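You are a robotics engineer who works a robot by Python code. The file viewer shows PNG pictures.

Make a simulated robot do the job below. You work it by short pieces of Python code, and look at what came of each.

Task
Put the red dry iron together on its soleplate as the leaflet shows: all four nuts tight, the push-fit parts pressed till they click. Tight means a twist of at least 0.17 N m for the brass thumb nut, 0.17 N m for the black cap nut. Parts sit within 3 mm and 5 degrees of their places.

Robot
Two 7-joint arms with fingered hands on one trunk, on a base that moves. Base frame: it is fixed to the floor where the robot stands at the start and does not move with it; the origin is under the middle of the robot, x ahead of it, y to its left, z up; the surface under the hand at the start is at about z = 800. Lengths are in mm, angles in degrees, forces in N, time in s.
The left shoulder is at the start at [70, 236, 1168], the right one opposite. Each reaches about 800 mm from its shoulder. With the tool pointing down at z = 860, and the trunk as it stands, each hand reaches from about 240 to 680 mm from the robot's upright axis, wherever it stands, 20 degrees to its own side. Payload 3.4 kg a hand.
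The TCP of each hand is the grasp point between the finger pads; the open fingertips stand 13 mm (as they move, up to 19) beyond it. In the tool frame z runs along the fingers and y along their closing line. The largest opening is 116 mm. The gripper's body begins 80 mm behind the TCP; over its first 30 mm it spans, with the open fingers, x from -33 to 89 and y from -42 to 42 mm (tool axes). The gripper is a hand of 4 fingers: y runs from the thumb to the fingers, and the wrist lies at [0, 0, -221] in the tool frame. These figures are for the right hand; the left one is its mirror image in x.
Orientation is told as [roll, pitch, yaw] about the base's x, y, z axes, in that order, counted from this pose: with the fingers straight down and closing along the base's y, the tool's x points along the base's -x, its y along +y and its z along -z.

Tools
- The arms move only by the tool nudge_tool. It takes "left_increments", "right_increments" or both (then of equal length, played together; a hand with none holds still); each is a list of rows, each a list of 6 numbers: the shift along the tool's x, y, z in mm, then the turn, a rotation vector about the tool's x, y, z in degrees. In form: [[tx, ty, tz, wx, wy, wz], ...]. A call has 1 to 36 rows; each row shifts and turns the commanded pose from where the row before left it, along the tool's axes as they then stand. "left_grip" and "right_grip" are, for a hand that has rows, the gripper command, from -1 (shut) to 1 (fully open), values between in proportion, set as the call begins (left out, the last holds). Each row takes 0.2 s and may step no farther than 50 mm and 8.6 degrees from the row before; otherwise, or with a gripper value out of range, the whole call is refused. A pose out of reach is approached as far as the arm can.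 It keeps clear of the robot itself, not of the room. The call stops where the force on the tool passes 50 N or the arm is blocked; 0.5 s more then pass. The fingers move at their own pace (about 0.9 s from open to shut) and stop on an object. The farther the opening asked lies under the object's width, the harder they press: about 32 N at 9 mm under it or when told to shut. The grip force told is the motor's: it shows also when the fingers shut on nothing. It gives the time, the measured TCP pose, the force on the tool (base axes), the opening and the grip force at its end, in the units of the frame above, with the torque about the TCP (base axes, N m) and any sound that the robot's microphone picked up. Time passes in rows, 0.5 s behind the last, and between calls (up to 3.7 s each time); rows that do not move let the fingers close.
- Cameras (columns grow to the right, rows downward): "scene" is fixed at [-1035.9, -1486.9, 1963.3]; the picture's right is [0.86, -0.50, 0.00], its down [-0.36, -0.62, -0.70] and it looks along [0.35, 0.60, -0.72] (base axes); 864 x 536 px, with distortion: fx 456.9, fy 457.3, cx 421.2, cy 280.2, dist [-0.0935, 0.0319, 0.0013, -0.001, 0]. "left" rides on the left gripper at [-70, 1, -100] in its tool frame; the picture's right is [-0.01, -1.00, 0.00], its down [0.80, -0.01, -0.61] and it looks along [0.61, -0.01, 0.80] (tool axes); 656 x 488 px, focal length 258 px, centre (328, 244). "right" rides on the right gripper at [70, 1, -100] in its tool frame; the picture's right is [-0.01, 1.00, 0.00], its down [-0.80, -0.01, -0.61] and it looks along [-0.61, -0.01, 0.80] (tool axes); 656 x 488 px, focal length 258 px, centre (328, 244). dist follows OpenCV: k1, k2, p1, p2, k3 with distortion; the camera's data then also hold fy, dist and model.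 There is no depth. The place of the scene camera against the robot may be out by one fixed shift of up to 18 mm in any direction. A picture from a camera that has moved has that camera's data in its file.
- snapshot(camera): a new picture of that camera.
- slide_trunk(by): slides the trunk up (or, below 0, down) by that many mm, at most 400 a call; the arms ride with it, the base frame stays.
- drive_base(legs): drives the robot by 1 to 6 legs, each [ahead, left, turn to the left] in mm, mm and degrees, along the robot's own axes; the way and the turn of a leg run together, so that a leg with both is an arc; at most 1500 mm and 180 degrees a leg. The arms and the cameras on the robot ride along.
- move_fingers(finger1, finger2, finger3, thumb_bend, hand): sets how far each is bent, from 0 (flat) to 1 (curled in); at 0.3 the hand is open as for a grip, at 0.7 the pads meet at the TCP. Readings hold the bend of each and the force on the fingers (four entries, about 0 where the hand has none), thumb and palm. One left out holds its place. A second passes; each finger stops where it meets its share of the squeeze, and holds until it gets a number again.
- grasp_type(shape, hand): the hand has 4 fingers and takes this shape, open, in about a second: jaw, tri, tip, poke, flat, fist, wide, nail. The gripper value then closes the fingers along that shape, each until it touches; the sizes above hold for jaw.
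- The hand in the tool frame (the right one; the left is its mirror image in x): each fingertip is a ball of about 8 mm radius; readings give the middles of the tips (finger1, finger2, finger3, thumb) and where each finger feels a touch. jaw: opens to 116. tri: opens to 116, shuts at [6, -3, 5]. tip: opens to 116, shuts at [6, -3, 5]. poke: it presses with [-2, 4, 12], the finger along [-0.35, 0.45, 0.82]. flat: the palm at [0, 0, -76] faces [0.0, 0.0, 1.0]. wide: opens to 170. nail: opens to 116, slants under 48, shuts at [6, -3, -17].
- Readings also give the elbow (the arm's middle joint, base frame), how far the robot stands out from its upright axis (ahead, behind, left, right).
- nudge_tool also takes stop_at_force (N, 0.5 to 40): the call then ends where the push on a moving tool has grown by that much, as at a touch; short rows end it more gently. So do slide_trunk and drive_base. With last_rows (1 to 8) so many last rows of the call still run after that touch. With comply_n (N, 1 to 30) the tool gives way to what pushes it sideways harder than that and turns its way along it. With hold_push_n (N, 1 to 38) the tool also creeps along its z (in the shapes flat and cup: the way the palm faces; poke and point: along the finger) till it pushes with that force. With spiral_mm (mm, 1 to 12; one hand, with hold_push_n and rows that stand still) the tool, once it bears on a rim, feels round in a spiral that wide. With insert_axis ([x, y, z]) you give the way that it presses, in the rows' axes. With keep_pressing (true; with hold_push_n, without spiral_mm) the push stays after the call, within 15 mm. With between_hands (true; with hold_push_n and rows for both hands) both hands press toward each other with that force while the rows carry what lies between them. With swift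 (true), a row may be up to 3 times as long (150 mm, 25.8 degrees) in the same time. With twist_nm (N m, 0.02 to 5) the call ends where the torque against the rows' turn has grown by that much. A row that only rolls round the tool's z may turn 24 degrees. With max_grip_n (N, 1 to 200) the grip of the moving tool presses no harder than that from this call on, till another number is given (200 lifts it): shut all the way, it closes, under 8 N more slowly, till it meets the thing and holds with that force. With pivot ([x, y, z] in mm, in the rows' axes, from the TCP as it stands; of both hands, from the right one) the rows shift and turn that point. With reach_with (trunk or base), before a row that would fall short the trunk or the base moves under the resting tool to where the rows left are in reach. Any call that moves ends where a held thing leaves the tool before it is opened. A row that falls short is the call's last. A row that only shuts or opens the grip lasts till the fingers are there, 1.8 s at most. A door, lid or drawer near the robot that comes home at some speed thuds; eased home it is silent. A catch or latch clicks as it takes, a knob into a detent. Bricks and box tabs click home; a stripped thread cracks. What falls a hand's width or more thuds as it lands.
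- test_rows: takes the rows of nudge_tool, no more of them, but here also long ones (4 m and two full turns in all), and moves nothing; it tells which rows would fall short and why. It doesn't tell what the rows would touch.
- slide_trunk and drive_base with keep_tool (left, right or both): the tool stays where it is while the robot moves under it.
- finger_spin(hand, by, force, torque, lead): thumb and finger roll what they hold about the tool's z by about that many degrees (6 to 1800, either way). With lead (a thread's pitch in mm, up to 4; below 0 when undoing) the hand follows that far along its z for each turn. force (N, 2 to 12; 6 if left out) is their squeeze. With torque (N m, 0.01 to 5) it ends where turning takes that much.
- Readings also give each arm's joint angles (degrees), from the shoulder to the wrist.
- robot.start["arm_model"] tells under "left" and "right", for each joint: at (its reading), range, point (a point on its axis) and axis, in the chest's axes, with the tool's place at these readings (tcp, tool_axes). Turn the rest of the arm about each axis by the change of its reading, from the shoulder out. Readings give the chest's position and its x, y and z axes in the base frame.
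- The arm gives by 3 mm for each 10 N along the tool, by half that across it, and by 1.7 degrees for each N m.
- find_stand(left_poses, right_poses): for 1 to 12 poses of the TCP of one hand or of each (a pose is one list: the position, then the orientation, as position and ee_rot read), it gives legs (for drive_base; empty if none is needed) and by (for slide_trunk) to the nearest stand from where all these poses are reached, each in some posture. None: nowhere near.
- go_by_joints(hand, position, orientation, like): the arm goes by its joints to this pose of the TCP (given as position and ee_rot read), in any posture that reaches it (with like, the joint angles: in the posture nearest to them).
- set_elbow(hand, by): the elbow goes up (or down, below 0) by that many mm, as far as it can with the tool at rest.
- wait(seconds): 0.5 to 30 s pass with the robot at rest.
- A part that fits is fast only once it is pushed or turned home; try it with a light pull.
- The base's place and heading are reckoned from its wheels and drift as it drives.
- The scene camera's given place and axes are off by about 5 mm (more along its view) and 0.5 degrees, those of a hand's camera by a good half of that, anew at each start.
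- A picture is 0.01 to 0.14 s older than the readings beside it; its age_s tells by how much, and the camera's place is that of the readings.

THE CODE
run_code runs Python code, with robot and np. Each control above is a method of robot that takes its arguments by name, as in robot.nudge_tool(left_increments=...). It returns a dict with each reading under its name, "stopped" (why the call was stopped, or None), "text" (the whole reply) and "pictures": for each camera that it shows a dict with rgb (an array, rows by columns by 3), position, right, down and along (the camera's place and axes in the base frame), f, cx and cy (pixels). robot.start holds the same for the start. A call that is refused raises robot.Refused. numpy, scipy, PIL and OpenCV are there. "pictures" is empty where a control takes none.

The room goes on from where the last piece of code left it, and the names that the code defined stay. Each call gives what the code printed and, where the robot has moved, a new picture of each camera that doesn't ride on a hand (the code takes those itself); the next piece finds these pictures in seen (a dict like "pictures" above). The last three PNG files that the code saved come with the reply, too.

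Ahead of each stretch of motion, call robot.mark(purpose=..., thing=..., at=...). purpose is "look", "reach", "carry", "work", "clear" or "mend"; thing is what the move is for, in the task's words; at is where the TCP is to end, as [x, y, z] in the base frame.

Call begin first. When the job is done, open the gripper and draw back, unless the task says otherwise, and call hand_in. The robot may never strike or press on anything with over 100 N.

Request:
begin()

```text
The code runs in /workdir/runs/start0.
clock: 0.0
left_position: [437.5, -0.2, 1141.0]
left_ee_rot: [0.2, 0.1, 0.0]
left_force: [0.0, 0.3, 0.9]
left_torque: [-0.01, 0.03, -0.03]
left_grip_width: 116.0
left_finger_force: 0.0
left_shape: jaw
left_bend: [0.3, 0.3, 0.3, 0.3]
left_finger forces: [0.0, 0.0, 0.1, 0.0, 0.1, 0.1]
left_fingertips: [[-18.3, 66.1, 4.7], [19.1, 66.2, 4.8], [19.2, -66.0, 5.4], [-19.5, -65.7, 5.2]]
left_joint angles: [111.6, 12.8, -81.5, 81.2, -70.6, 105.7, -17.4]
left_elbow: [320.5, 268.3, 1271.4]
right_position: [405.3, -366.8, 1016.1]
right_ee_rot: [0.0, 0.0, 0.1]
right_force: [-0.3, -0.4, -0.2]
right_torque: [-0.02, 0.01, 0.02]
right_grip_width: 116.0
right_finger_force: 0.1
right_shape: jaw
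right_bend: [0.3, 0.3, 0.3, 0.3]
right_finger forces: [0.0, 0.0, 0.1, 0.0, 0.1, 0.0]
right_fingertips: [[20.0, 65.8, 5.9], [-18.7, 65.4, 5.0], [-18.9, -65.9, 5.2], [19.1, -66.5, 4.8]]
right_joint angles: [-16.1, 110.6, 19.3, 113.9, 108.9, -83.9, -60.8]
right_elbow: [124.2, -490.7, 1262.7]
trunk travel left (down, up): [-675.0, 265.0]
robot x, y, heading: [1.7, -1.8, 0.3]
stands out: [533.0, 263.0, 333.0, 564.0]
chest position: [2.2, -1.7, 1166.7]
chest axes: [[1.0, 0.0, -0.0025], [0.0, 1.0, 0.0014], [0.0025, -0.0014, 1.0]]
at 0 s; pictures: scene
```

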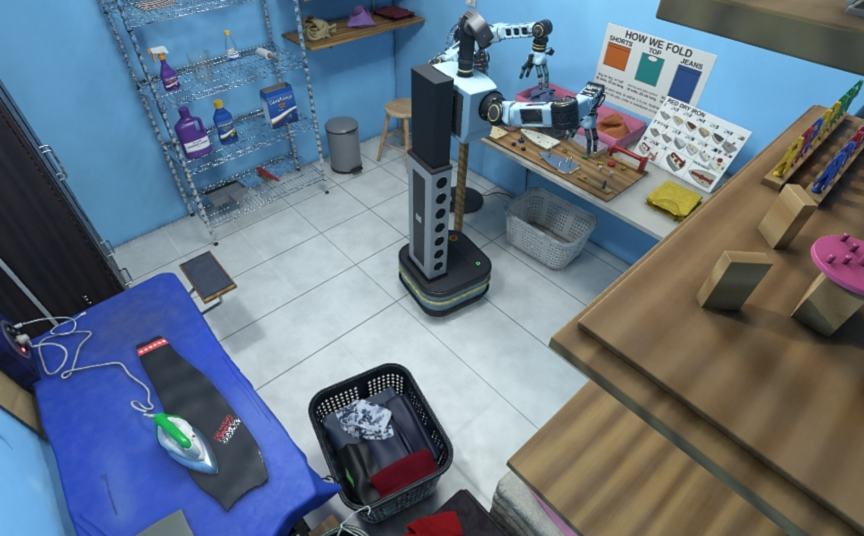

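```python
from PIL import Image
import cv2
print(robot.start.keys())
P={}
for c in ['scene','left','right']:
    r=robot.snapshot(camera=c)
    p=r['pictures'][c]; P[c]=p
    print(c,{k:v for k,v in p.items() if k!='rgb'})
Image.fromarray(P['scene']['rgb'][60:240,460:780]).resize((1280,720),Image.LANCZOS).save('s.png')
Image.fromarray(P['left']['rgb']).resize((1312,976),Image.LANCZOS).save('l.png')
Image.fromarray(P['right']['rgb']).resize((1312,976),Image.LANCZOS).save('r.png')
print(robot.start['arm_model'])
```

```text
dict_keys(['stopped', 'text', 'clock', 'left_position', 'left_ee_rot', 'left_force', 'left_torque', 'left_grip_width', 'left_finger_force', 'left_shape', 'left_bend', 'left_finger forces', 'left_fingertips', 'left_joint angles', 'left_elbow', 'right_position', 'right_ee_rot', 'right_force', 'right_torque', 'right_grip_width', 'right_finger_force', 'right_shape', 'right_bend', 'right_finger forces', 'right_fingertips', 'right_joint angles', 'right_elbow', 'trunk travel left (down, up)', 'robot x, y, heading', 'stands out', 'chest position', 'chest axes', 'pictures', 'arm_model'])
scene {'position': array([-1035.9, -1486.9,  1963.3]), 'right': array([ 0.8638, -0.5038,  0.    ]), 'down': array([-0.3611, -0.6192, -0.6973]), 'along': array([ 0.3513,  0.6024, -0.7168]), 'f': 456.9, 'cx': 421.2, 'cy': 280.2, 'fy': 457.3, 'dist': array([-0.0935,  0.0319,  0.0013, -0.001 ,  0.    ]), 'model': 'radial', 'age_s': 0.126}
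left {'position': array([5.0800e+02, 4.0000e-01, 1.2417e+03]), 'right': array([ 7.9e-03, -1.0e+00,  5.0e-04]), 'down': array([-0.7954, -0.006 ,  0.606 ]), 'along': array([-0.606 , -0.0052, -0.7955]), 'f': 258.5, 'cx': 328.0, 'cy': 244.0, 'age_s': 0.137}
right {'position': array([ 334.5, -366.3, 1116.6]), 'right': array([0.0087, 1.    , 0.0011]), 'down': array([ 0.7942, -0.0076,  0.6076]), 'along': array([ 0.6076, -0.0043, -0.7943]), 'f': 258.5, 'cx': 328.0, 'cy': 244.0, 'age_s': 0.128}
{'left': {'at': [111.61, 12.83, -81.49, 81.16, -70.58, 105.68, -17.37], 'range': [[-66.0, 170.0], [-23.0, 147.0], [-147.0, 147.0], [2.0, 144.0], [-164.0, 164.0], [-115.0, 115.0], [-172.0, 172.0]], 'point': [[67.1, 170.8, 0.0], [67.1, 237.7, -0.1], [141.4, 255.9, 29.6], [319.0, 270.9, 105.0], [371.9, 192.3, 140.8], [431.0, 2.7, 197.1], [431.2, 2.6, 142.1]], 'axis': [[0.0, -1.0, 0.0014], [-0.3706, 0.0013, 0.9288], [-0.9056, -0.2225, -0.361], [0.397, -0.1454, -0.9062], [-0.2866, 0.9184, -0.2729], [0.9543, 0.2988, 0.0033], [-0.004, 0.0017, 1.0]], 'slides': [False, False, False, False, False, False, False], 'tcp': [431.9, 2.3, -24.3], 'tool_axes': [[-1.0, -0.0002, -0.004], [-0.0002, 1.0, -0.0017], [0.004, -0.0017, -1.0]]}, 'right': {'at': [-16.11, 110.56, 19.29, 113.87, 108.88, -83.94, -60.81], 'range': [[-66.0, 170.0], [-23.0, 147.0], [-147.0, 147.0], [2.0, 144.0], [-164.0, 164.0], [-115.0, 115.0], [-172.0, 172.0]], 'point': [[67.1, -167.6, 0.5], [67.1, -234.5, 0.6], [75.0, -311.3, 28.4], [121.9, -487.1, 94.3], [220.3, -463.2, 93.7], [399.6, -363.2, 72.5], [399.8, -363.3, 17.5]], 'axis': [[0.0, -1.0, 0.0014], [-0.9614, 0.0004, 0.275], [0.0966, -0.9359, 0.3389], [-0.0746, 0.3327, 0.9401], [0.8686, 0.4848, -0.1027], [0.4877, -0.873, 0.0035], [0.0042, -0.0017, -1.0]], 'slides': [False, False, False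, False, False, False, False], 'tcp': [400.5, -363.6, -148.9], 'tool_axes': [[-1.0, 0.0001, -0.0042], [0.0001, 1.0, -0.0017], [0.0042, -0.0017, -1.0]]}}
at 0 s; pictures: s.png, l.png, r.png
```

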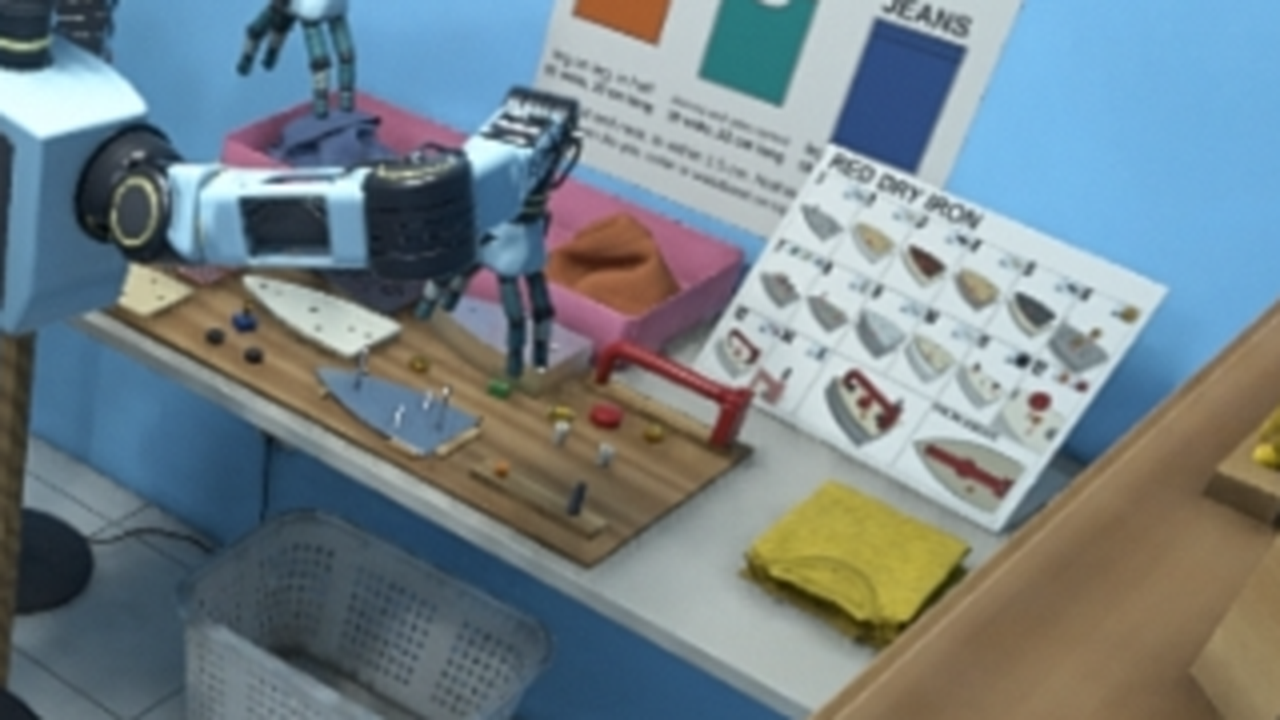

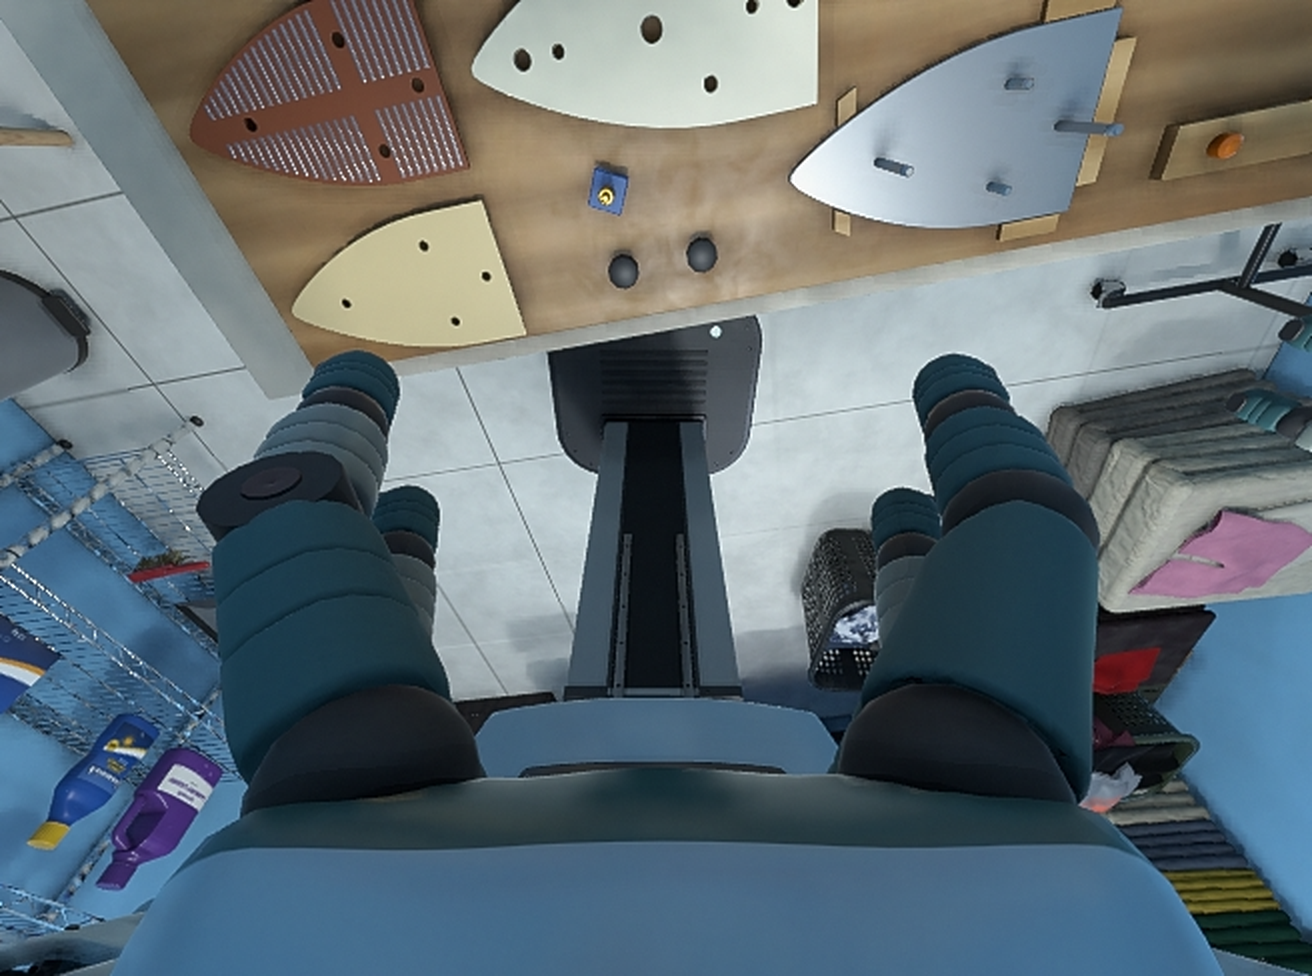

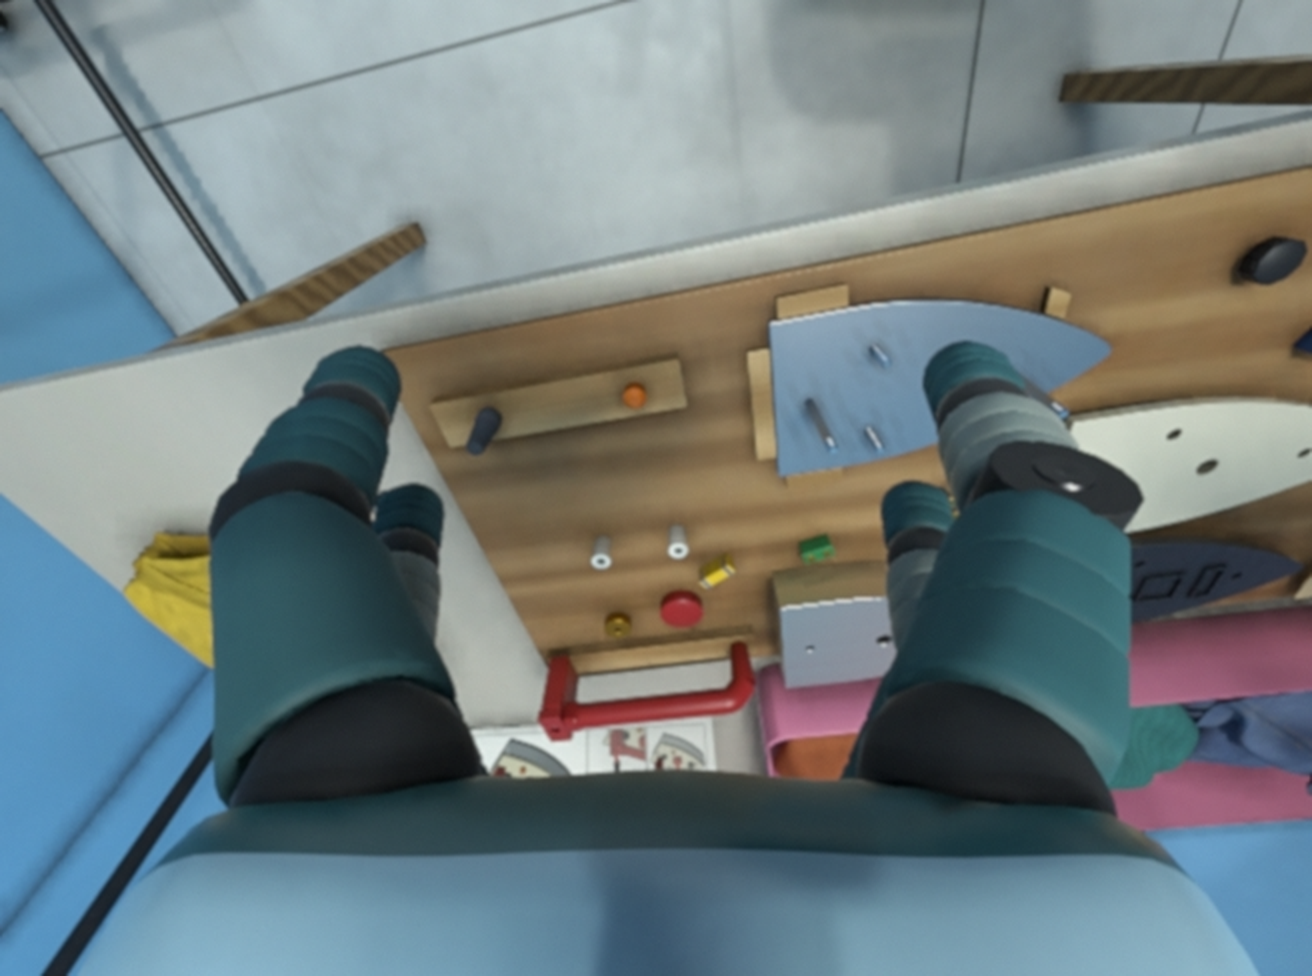

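```python
from scipy.spatial.transform import Rotation as Rot
import pickle
R0=np.diag([-1.,1,-1])
def RM(e): return Rot.from_euler('xyz',e,degrees=True).as_matrix()@R0
def EUL(R): return Rot.from_matrix(R@R0.T).as_euler('xyz',degrees=True)
def ray(p,u,v):
    if 'dist' in p:
        K=np.array([[p['f'],0,p['cx']],[0,p['fy'],p['cy']],[0,0,1]])
        x,y=cv2.undistortPoints(np.array([[[u,v]]],float),K,np.array(p['dist'],float))[0,0]
    else:
        x=(u-p['cx'])/p['f']; y=(v-p['cy'])/p['f']
    d=p['along']+x*p['right']+y*p['down']
    return d/np.linalg.norm(d)
def onz(p,u,v,z):
    d=ray(p,u,v); t=(z-p['position'][2])/d[2]
    return p['position']+t*d
def proj(p,X):
    X=np.asarray(X,float); d=X-p['position']
    x=d@p['right']/(d@p['along']); y=d@p['down']/(d@p['along'])
    if 'dist' in p:
        k1,k2,p1,p2,k3=p['dist']; r2=x*x+y*y
        f=1+k1*r2+k2*r2*r2
        x,y=x*f+2*p1*x*y+p2*(r2+2*x*x), y*f+p1*(r2+2*y*y)+2*p2*x*y
        return np.stack([p['cx']+p['f']*x,p['cy']+p['fy']*y],-1)
    return np.stack([p['cx']+p['f']*x,p['cy']+p['f']*y],-1)
def tri(obs):
    A=np.zeros((3,3));b=np.zeros(3)
    for p,u,v in obs:
        d=ray(p,u,v);M=np.eye(3)-np.outer(d,d);A+=M;b+=M@p['position']
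    X=np.linalg.solve(A,b)
    return X,[np.round(proj(p,X)-[u,v],1) for p,u,v in obs]
def ortho(p,x0,x1,y0,y1,z,s=2):
    # picture: up = +x, left = +y
    xs=np.arange(x1,x0,-1/s); ys=np.arange(y1,y0,-1/s)
    Y,X=np.meshgrid(ys,xs)
    uv=proj(p,np.stack([X,Y,np.full_like(X,z)],-1)).astype(np.float32)
    return cv2.remap(p['rgb'],uv[...,0],uv[...,1],cv2.INTER_CUBIC)
def grid(im,x0,x1,y0,y1,s,step=50):
    im=im.copy()
    for x in np.arange(np.ceil(x0/step)*step,x1,step):
        r=int((x1-x)*s); cv2.line(im,(0,r),(12,r),(255,255,0),1); cv2.putText(im,str(int(x)),(14,r+4),0,0.4,(255,255,0),1)
        for y in np.arange(np.ceil(y0/step)*step,y1,step):
            c=int((y1-y)*s); cv2.drawMarker(im,(c,r),(255,255,0),cv2.MARKER_CROSS,5,1)
    for y in np.arange(np.ceil(y0/step)*step,y1,step):
        c=int((y1-y)*s); cv2.putText(im,str(int(y)),(c-14,14),0,0.4,(255,255,0),1)
    return im
S=P['scene']
def sp(u,v): return 460+u/4-0.375,60+v/4-0.375
for n,(u,v) in dict(bl=(690,372),br=(1000,530)).items():
    print(n,onz(S,*sp(u,v),800))
for n,(u,v) in dict(tl=(833,145),tr=(1167,290)).items():
    for z in (950,1000,1050): print(n,z,onz(S,*sp(u,v),z))
for c in ['scene','left','right']:
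    Image.fromarray(grid(ortho(P[c],150,800,-650,350,805,1.4),150,800,-650,350,1.4)).save(c+'_o.png')
```

```text
bl [ 913.13692856 -268.45761403  800.        ]
br [ 964.73310326 -688.53826781  800.        ]
tl 950 [1333.19234981 -100.62605949  950.        ]
tl 1000 [1216.29250032 -169.02998432 1000.        ]
tl 1050 [1099.39265083 -237.43390914 1050.        ]
tr 950 [1369.11102485 -575.07847808  950.        ]
tr 1000 [1250.43881401 -620.07115162 1000.        ]
tr 1050 [1131.76660317 -665.06382516 1050.        ]
at 0 s; pictures: scene_o.png, left_o.png, right_o.png
```

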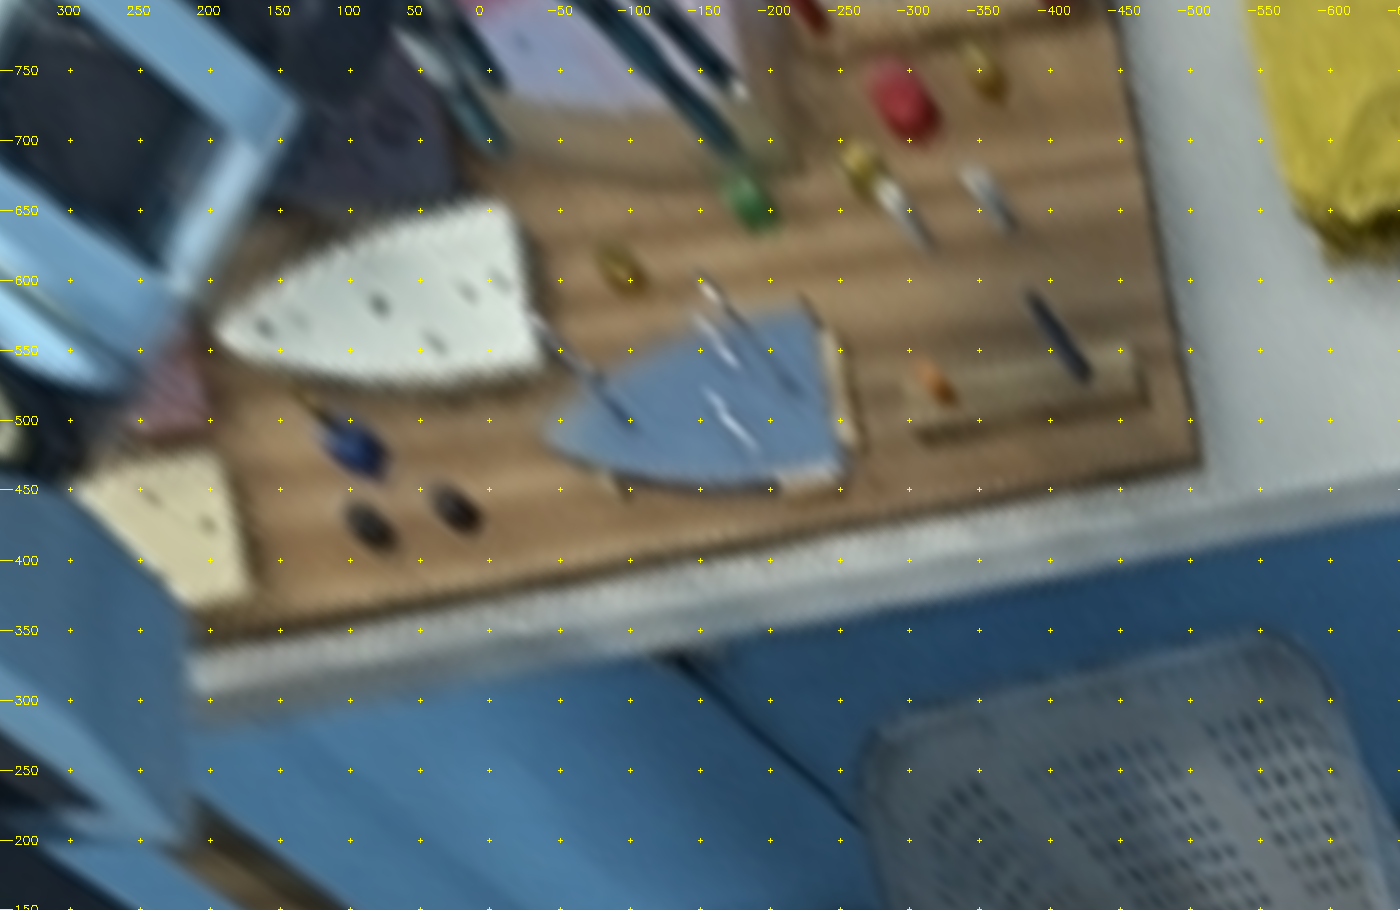

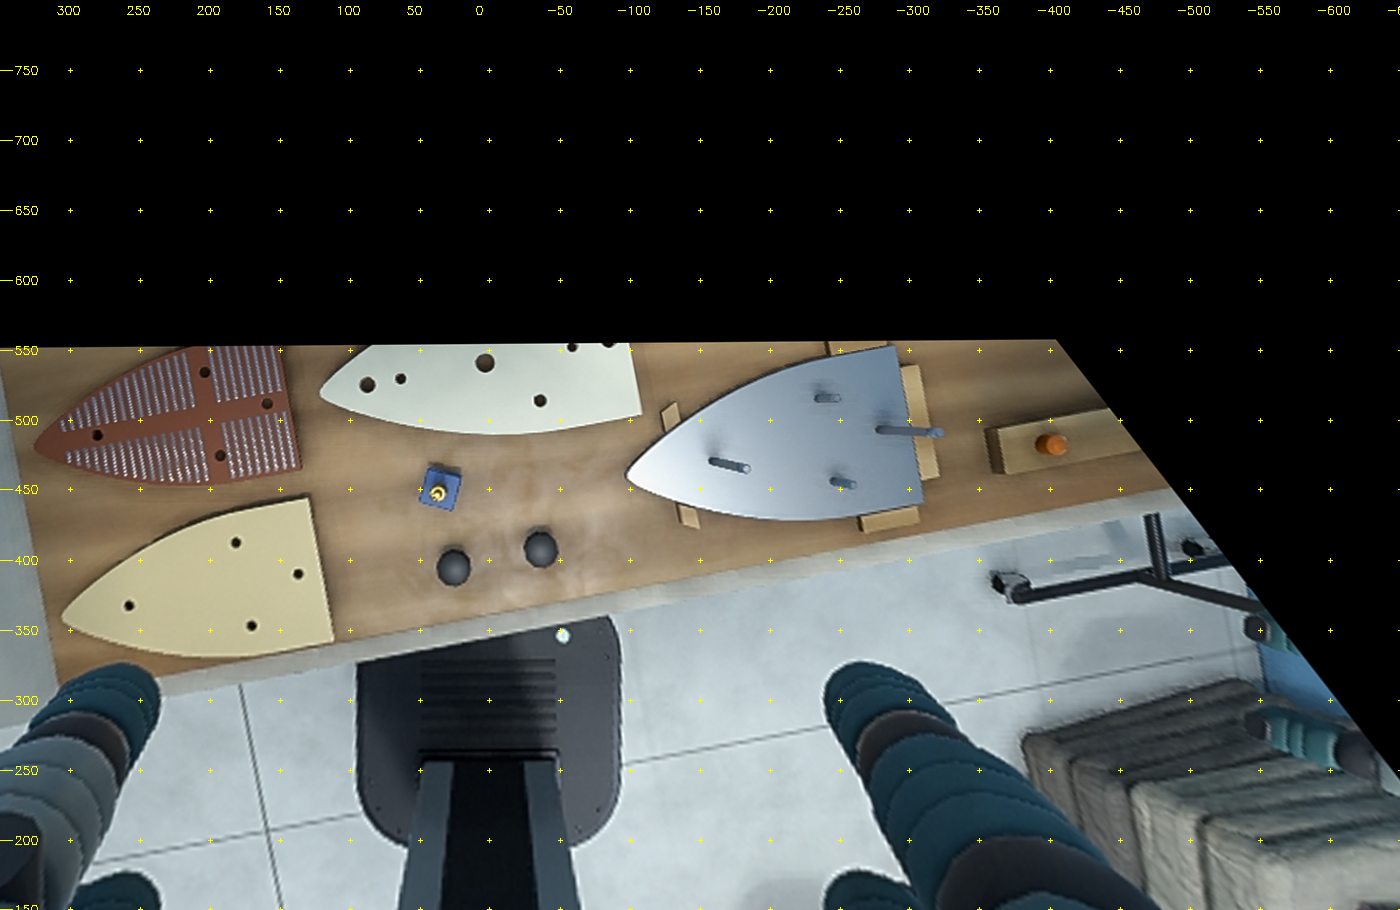

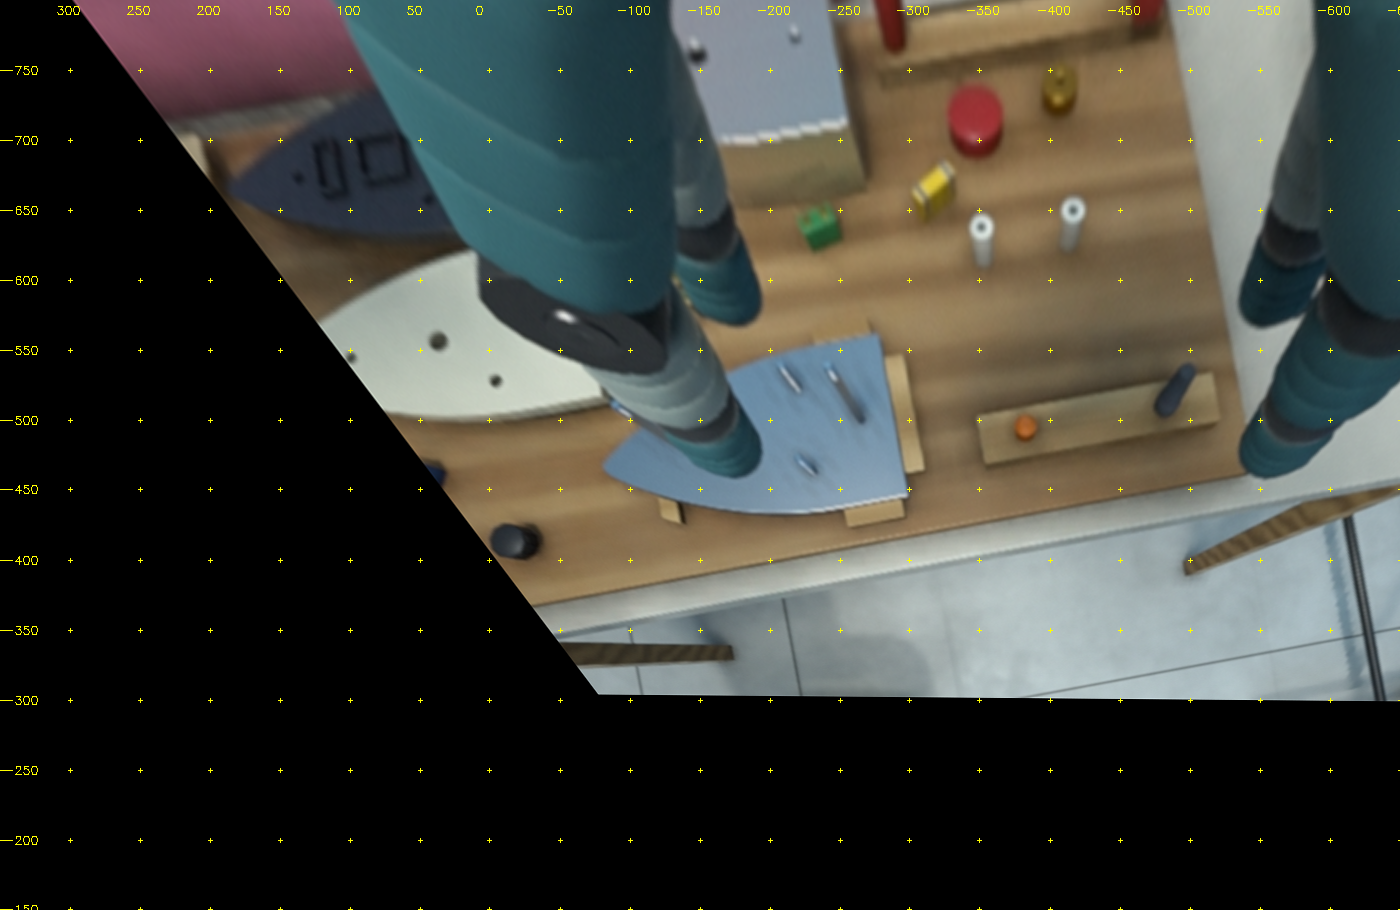

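```python
Image.fromarray(S['rgb'][80:340,380:720]).resize((1360,1040),Image.LANCZOS).save('a.png')
Image.fromarray(grid(ortho(S,-600,1300,-1200,1000,0,0.55),-600,1300,-1200,1000,0.55,200)).save('b.png')
# leaflet rectified
src=np.float32([sp(833,145),sp(1167,290),sp(1000,530),sp(690,372)])
H=cv2.getPerspectiveTransform(src,np.float32([[0,0],[1260,0],[1260,900],[0,900]]))
Image.fromarray(cv2.warpPerspective(S['rgb'],H,(1260,900),flags=cv2.INTER_CUBIC)).save('c.png')
L,Rr=P['left'],P['right']
print(tri([(L,791/2,178/2),(Rr,1112/2,349/2)]))
print(tri([(L,1225/2,145/2),(Rr,634/2,396/2)]))
print(tri([(L,702/2,254/2),(Rr,1275/2,260/2)]))
print(tri([(L,651/2,29/2),(Rr,1207/2,466/2)]))
```

```text
(array([460.3695658 , -94.4853453 , 820.28516921]), [array([-0.6,  1.2]), array([-1.2,  1.2])])
(array([ 483.86520814, -380.91237534,  827.38530643]), [array([-0.1,  0.1]), array([0., 0.])])
(array([410.24106481, -34.93730924, 821.95031197]), [array([-0.4,  1.1]), array([-1.8,  1.4])])
(array([538.31064838,   3.6672771 , 831.07806778]), [array([-0.2,  0.6]), array([-0.4,  0.3])])
at 0 s; pictures: a.png, b.png, c.png
```

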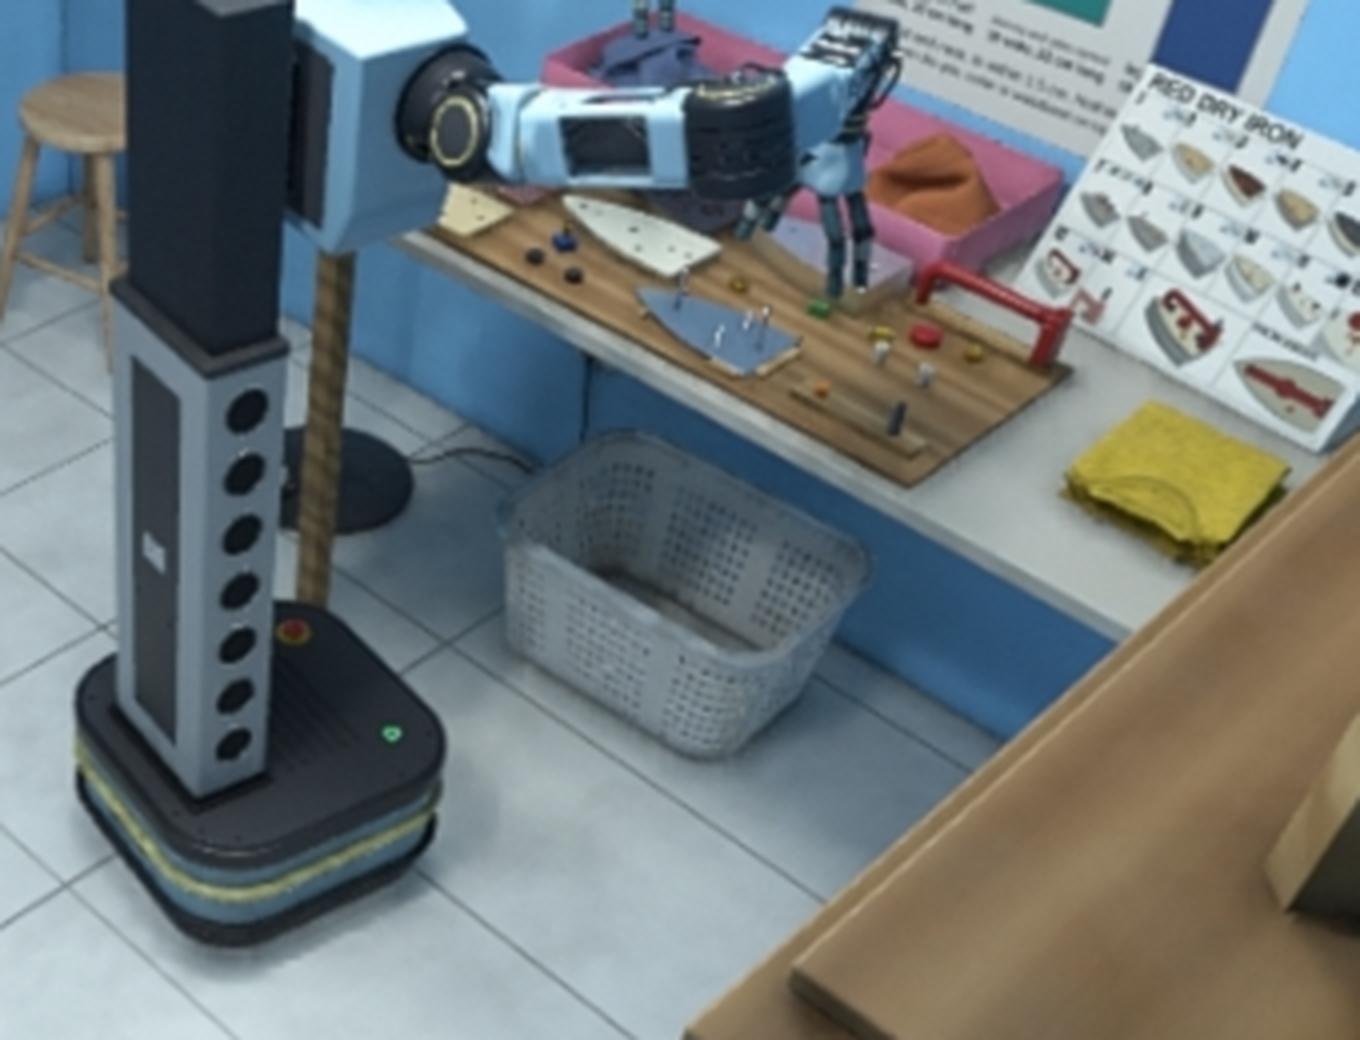

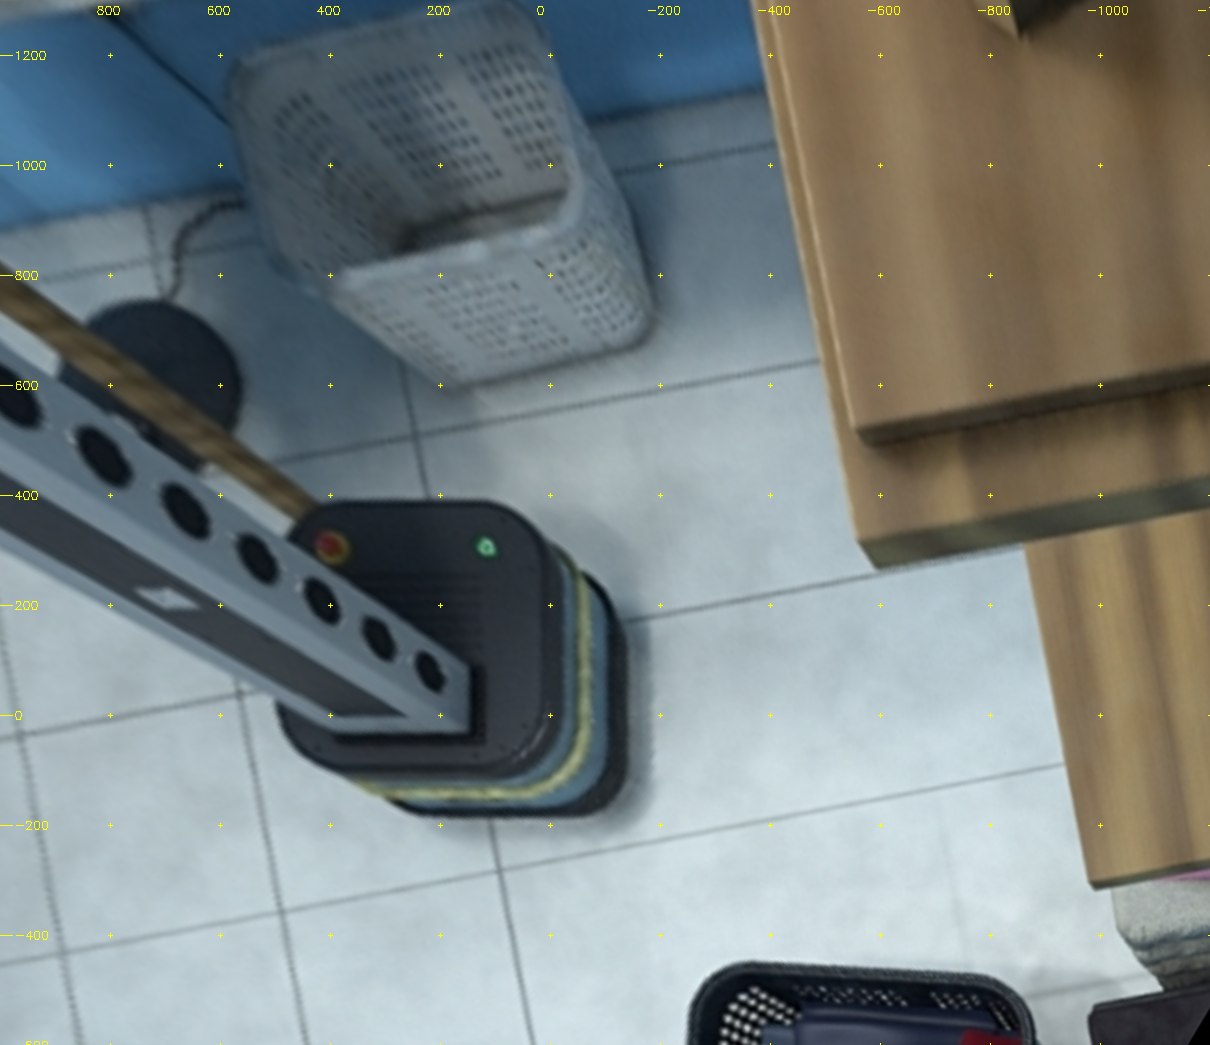

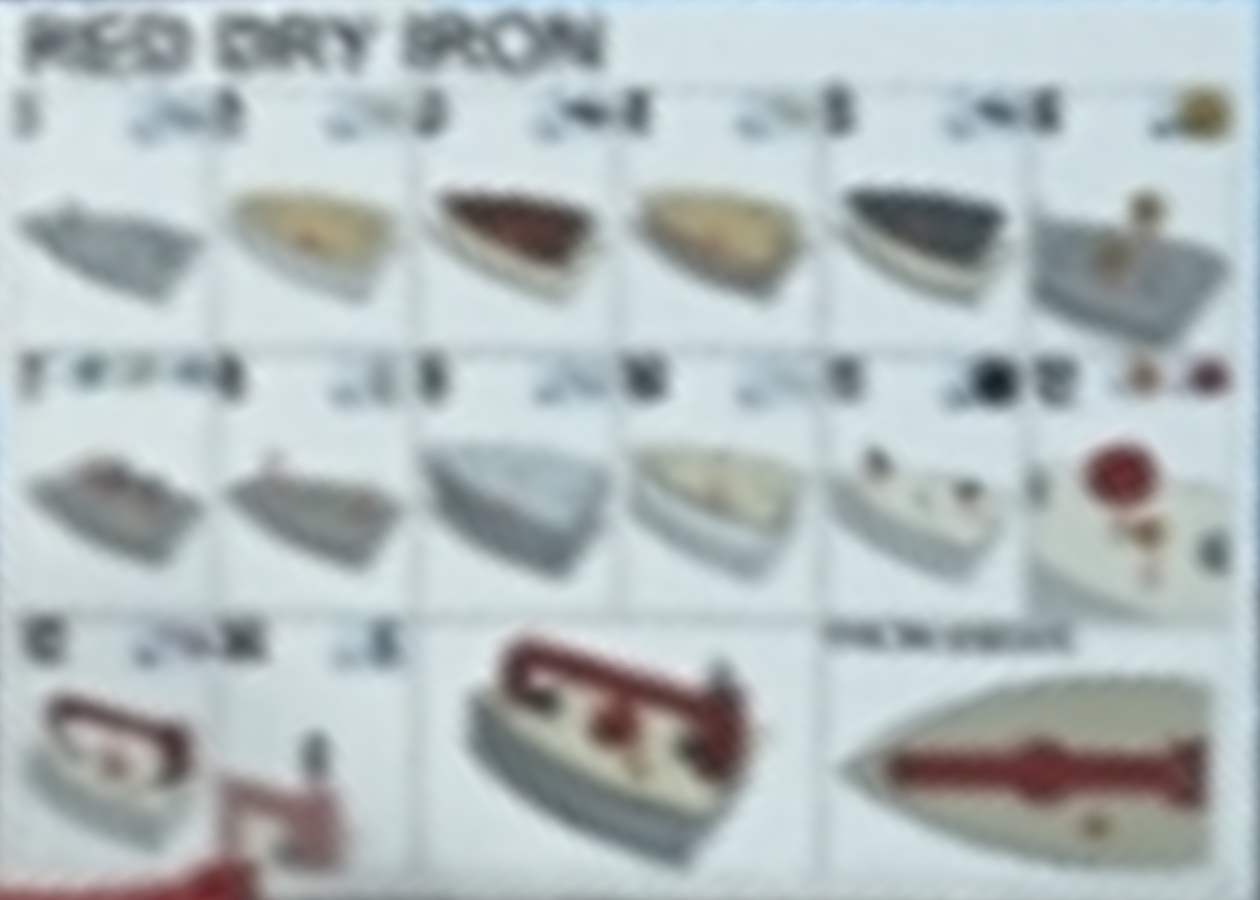

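```python
LAST={}
def upd(r):
    global LAST
    LAST=r; return r
upd(robot.start)
def pose(h): return np.array(LAST[h+'_position'],float),RM(LAST[h+'_ee_rot'])
def show(r,hs=('left','right'),more=False):
    print('t',r['clock'],'stopped:',r['stopped'])
    for h in hs:
        print(' ',h,'pos',r[h+'_position'],'rot',r[h+'_ee_rot'],'F',r[h+'_force'],'T',r[h+'_torque'],'w',r[h+'_grip_width'],'gf',r[h+'_finger_force'])
        if more: print('    tips',r[h+'_fingertips'],'ff',r[h+'_finger forces'],'q',r[h+'_joint angles'])
    for l in r['text'].split('\n'):
        if not l.startswith(('left_','right_','clock','trunk travel','robot x','stands out','chest')): print('  |',l[:400])
PIC={}
def snap(c,name):
    p=robot.snapshot(camera=c)['pictures'][c]; PIC[name]=p
    p['tcp']=None if c=='scene' else pose(c)
    pickle.dump(PIC,open('pics.pkl','wb')); return p
def save(p,fn,box=None,s=2):
    im=p['rgb'] if isinstance(p,dict) else p
    if box: im=im[box[1]:box[3],box[0]:box[2]]
    Image.fromarray(im).resize((int(im.shape[1]*s),int(im.shape[0]*s)),Image.LANCZOS).save(fn)
robot.mark(purpose='reach',thing='the parts of the iron on the table',at=[571,-84,1141])
r=upd(robot.drive_base(legs=[[125,-170,9.5]]))
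print(r['text'])
save(snap('left','L1'),'l.png'); save(snap('right','R1'),'r.png')
```

```text
clock: 2.4
left_position: [571.1, -85.0, 1141.4]
left_ee_rot: [0.1, 0.1, 9.9]
left_force: [0.3, -0.9, 1.0]
left_torque: [-0.02, -0.02, 0.02]
left_grip_width: 116.0
left_finger_force: 0.1
left_shape: jaw
left_bend: [0.3, 0.3, 0.3, 0.3]
left_finger forces: [0.1, 0.0, 0.0, 0.0, 0.1, 0.0]
left_fingertips: [[-18.3, 66.1, 4.7], [19.1, 66.2, 4.8], [19.2, -66.0, 5.4], [-19.5, -65.7, 5.2]]
left_joint angles: [111.6, 12.8, -81.5, 81.1, -70.6, 105.7, -17.4]
left_elbow: [414.2, 163.3, 1272.7]
right_position: [604.3, -449.5, 1016.6]
right_ee_rot: [0.1, 0.1, 9.9]
right_force: [-0.4, 0.3, 0.1]
right_torque: [0.01, 0.03, -0.02]
right_grip_width: 116.0
right_finger_force: 0.0
right_shape: jaw
right_bend: [0.3, 0.3, 0.3, 0.3]
right_finger forces: [0.0, 0.0, 0.0, 0.0, 0.0, 0.0]
right_fingertips: [[20.0, 65.8, 5.9], [-18.7, 65.4, 5.0], [-18.9, -65.9, 5.2], [19.1, -66.5, 4.8]]
right_joint angles: [-16.2, 110.6, 19.3, 113.8, 108.9, -83.9, -60.8]
right_elbow: [346.3, -621.4, 1261.3]
trunk travel left (down, up): [-675.0, 265.0]
robot x, y, heading: [143.5, -161.1, 9.8]
stands out: [533.0, 263.0, 333.0, 563.0]
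chest position: [144.1, -159.1, 1168.9]
chest axes: [[0.9852, 0.1717, -0.0021], [-0.1717, 0.9852, 0.0008], [0.0022, -0.0004, 1.0]]
at 2 s; pictures: scene, l.png, r.png
```

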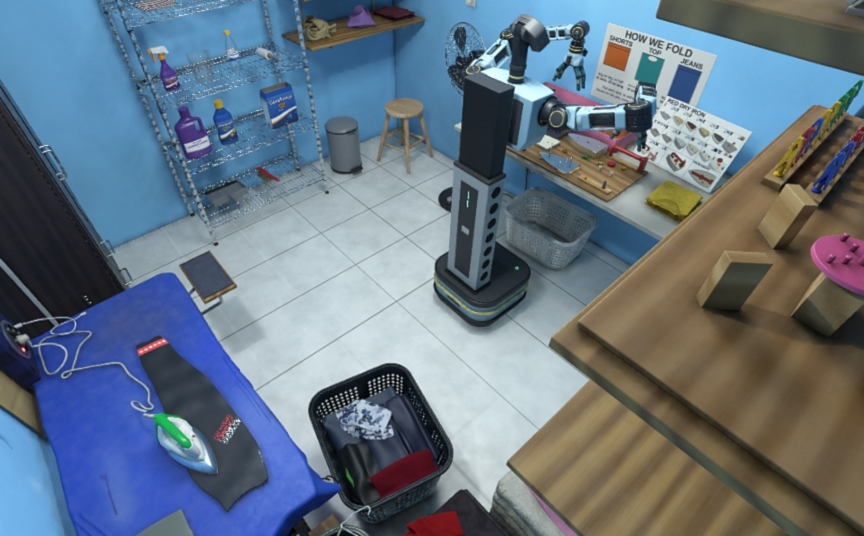

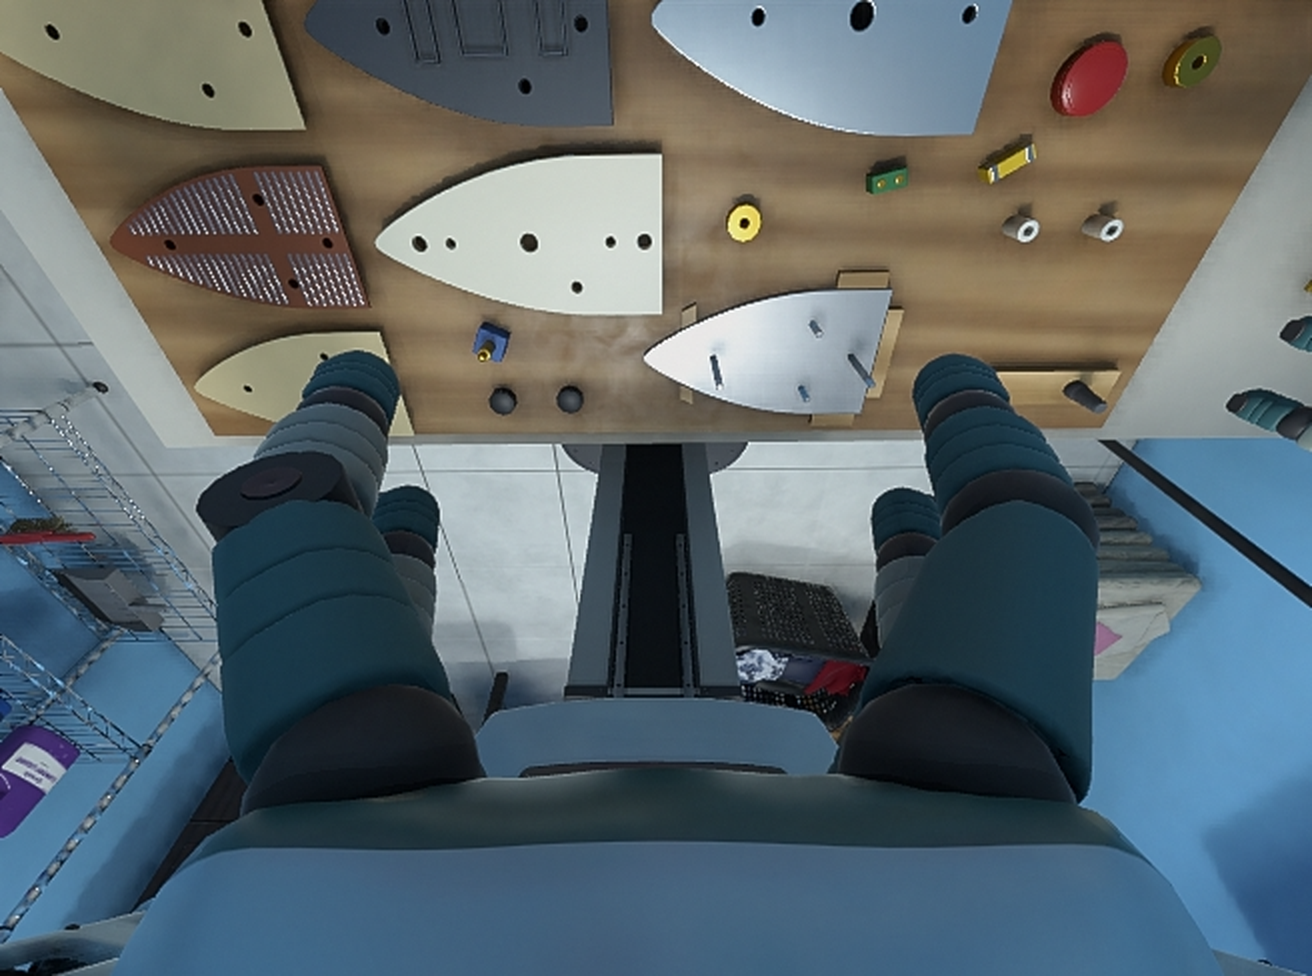

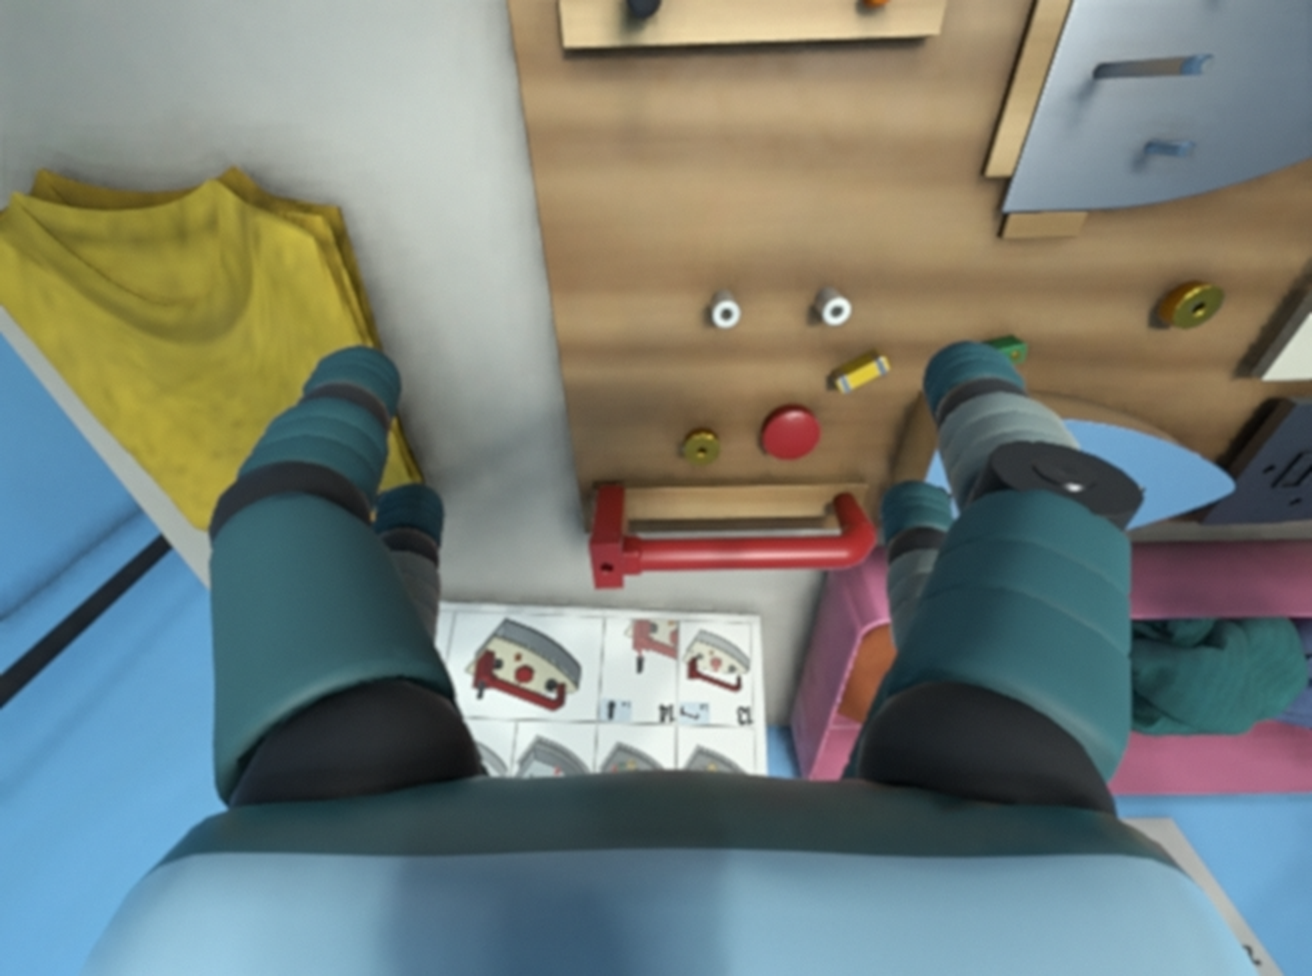

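```python
L1,R1=PIC['L1'],PIC['R1']
print(onz(R1,761/2,616/2,803), onz(R1,440/2,603/2,803))
print(tri([(R1,762/2,616/2),(S,*sp(690,372))]))
print(tri([(R1,755/2,728/2),(S,*sp(738,300))]))
from scipy.spatial.transform import Slerp
def path_poses(p0,Rs,wps,vmax=42,wmax=7.5,blend=30,nmin=2,ease=True):
    # wps: list of (pos,R). smooth polyline in (pos,rot) -> list of poses
    Ps=[np.array(p0,float)]+[np.array(w[0],float) for w in wps]
    Qs=[Rs]+[w[1] for w in wps]
    rv=[np.zeros(3)]
    for i in range(1,len(Ps)): rv.append(Rot.from_matrix(Qs[i]@Rs.T).as_rotvec(degrees=True))
    c=[0]
    for i in range(1,len(Ps)):
        a=np.degrees(Rot.from_matrix(Qs[i]@Qs[i-1].T).magnitude())
        c.append(c[-1]+max(np.linalg.norm(Ps[i]-Ps[i-1])/vmax,a/wmax,1e-3))
    c=np.array(c); V=np.hstack([np.array(Ps),np.array(rv)])
    T=c[-1]
    def at(s):
        b=min(blend/vmax,s,T-s)
        ss=np.linspace(s-b,s+b,11)
        return np.array([np.interp(ss,c,V[:,k]).mean() for k in range(6)])
    n=max(nmin,int(np.ceil(T+(1.5 if ease else 0))))
    if ease and n>=3:
        w=np.ones(n); w[0]=0.45; w[-1]=0.3
        if n>4: w[-2]=0.75
    else: w=np.ones(n)
    s=np.cumsum(w)/w.sum()*T
    out=[]
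    for x in s:
        v=at(min(x,T)); out.append((v[:3],Rot.from_rotvec(v[3:],degrees=True).as_matrix()@Rs))
    return out
def to_rows(p0,Rs,poses):
    rows=[];p,R=np.array(p0,float),Rs
    for q,Q in poses:
        rows.append([float(x) for x in np.r_[R.T@(q-p),Rot.from_matrix(R.T@Q).as_rotvec(degrees=True)]]); p,R=q,Q
    return rows
def plan(h,wps,start=None,**k):
    p,R=start if start is not None else pose(h)
    return to_rows(p,R,path_poses(p,R,wps,**k))
def test(h,wps,**k):
    r=robot.test_rows(**{h+'_increments':plan(h,wps,**k)}); print(r['text'][:900]); return r
YAW=9.8
Rl=RM([0,-45,YAW]); print(Rl[:,2])
```

```text
[ 903.65924574 -299.99862356  803.        ] [ 933.24116463 -596.44101044  803.        ]
(array([ 842.43152039, -319.70122154,  847.98899576]), [array([ 3.1, -3.1]), array([ 1.4, -0.4])])
(array([ 816.95363774, -356.28549656,  963.7140136 ]), [array([-0.1,  2.3]), array([-0.4,  0.5])])
[ 0.69678861  0.12035629 -0.70710678]
at 2 s; pictures: none, as the robot has not moved
```

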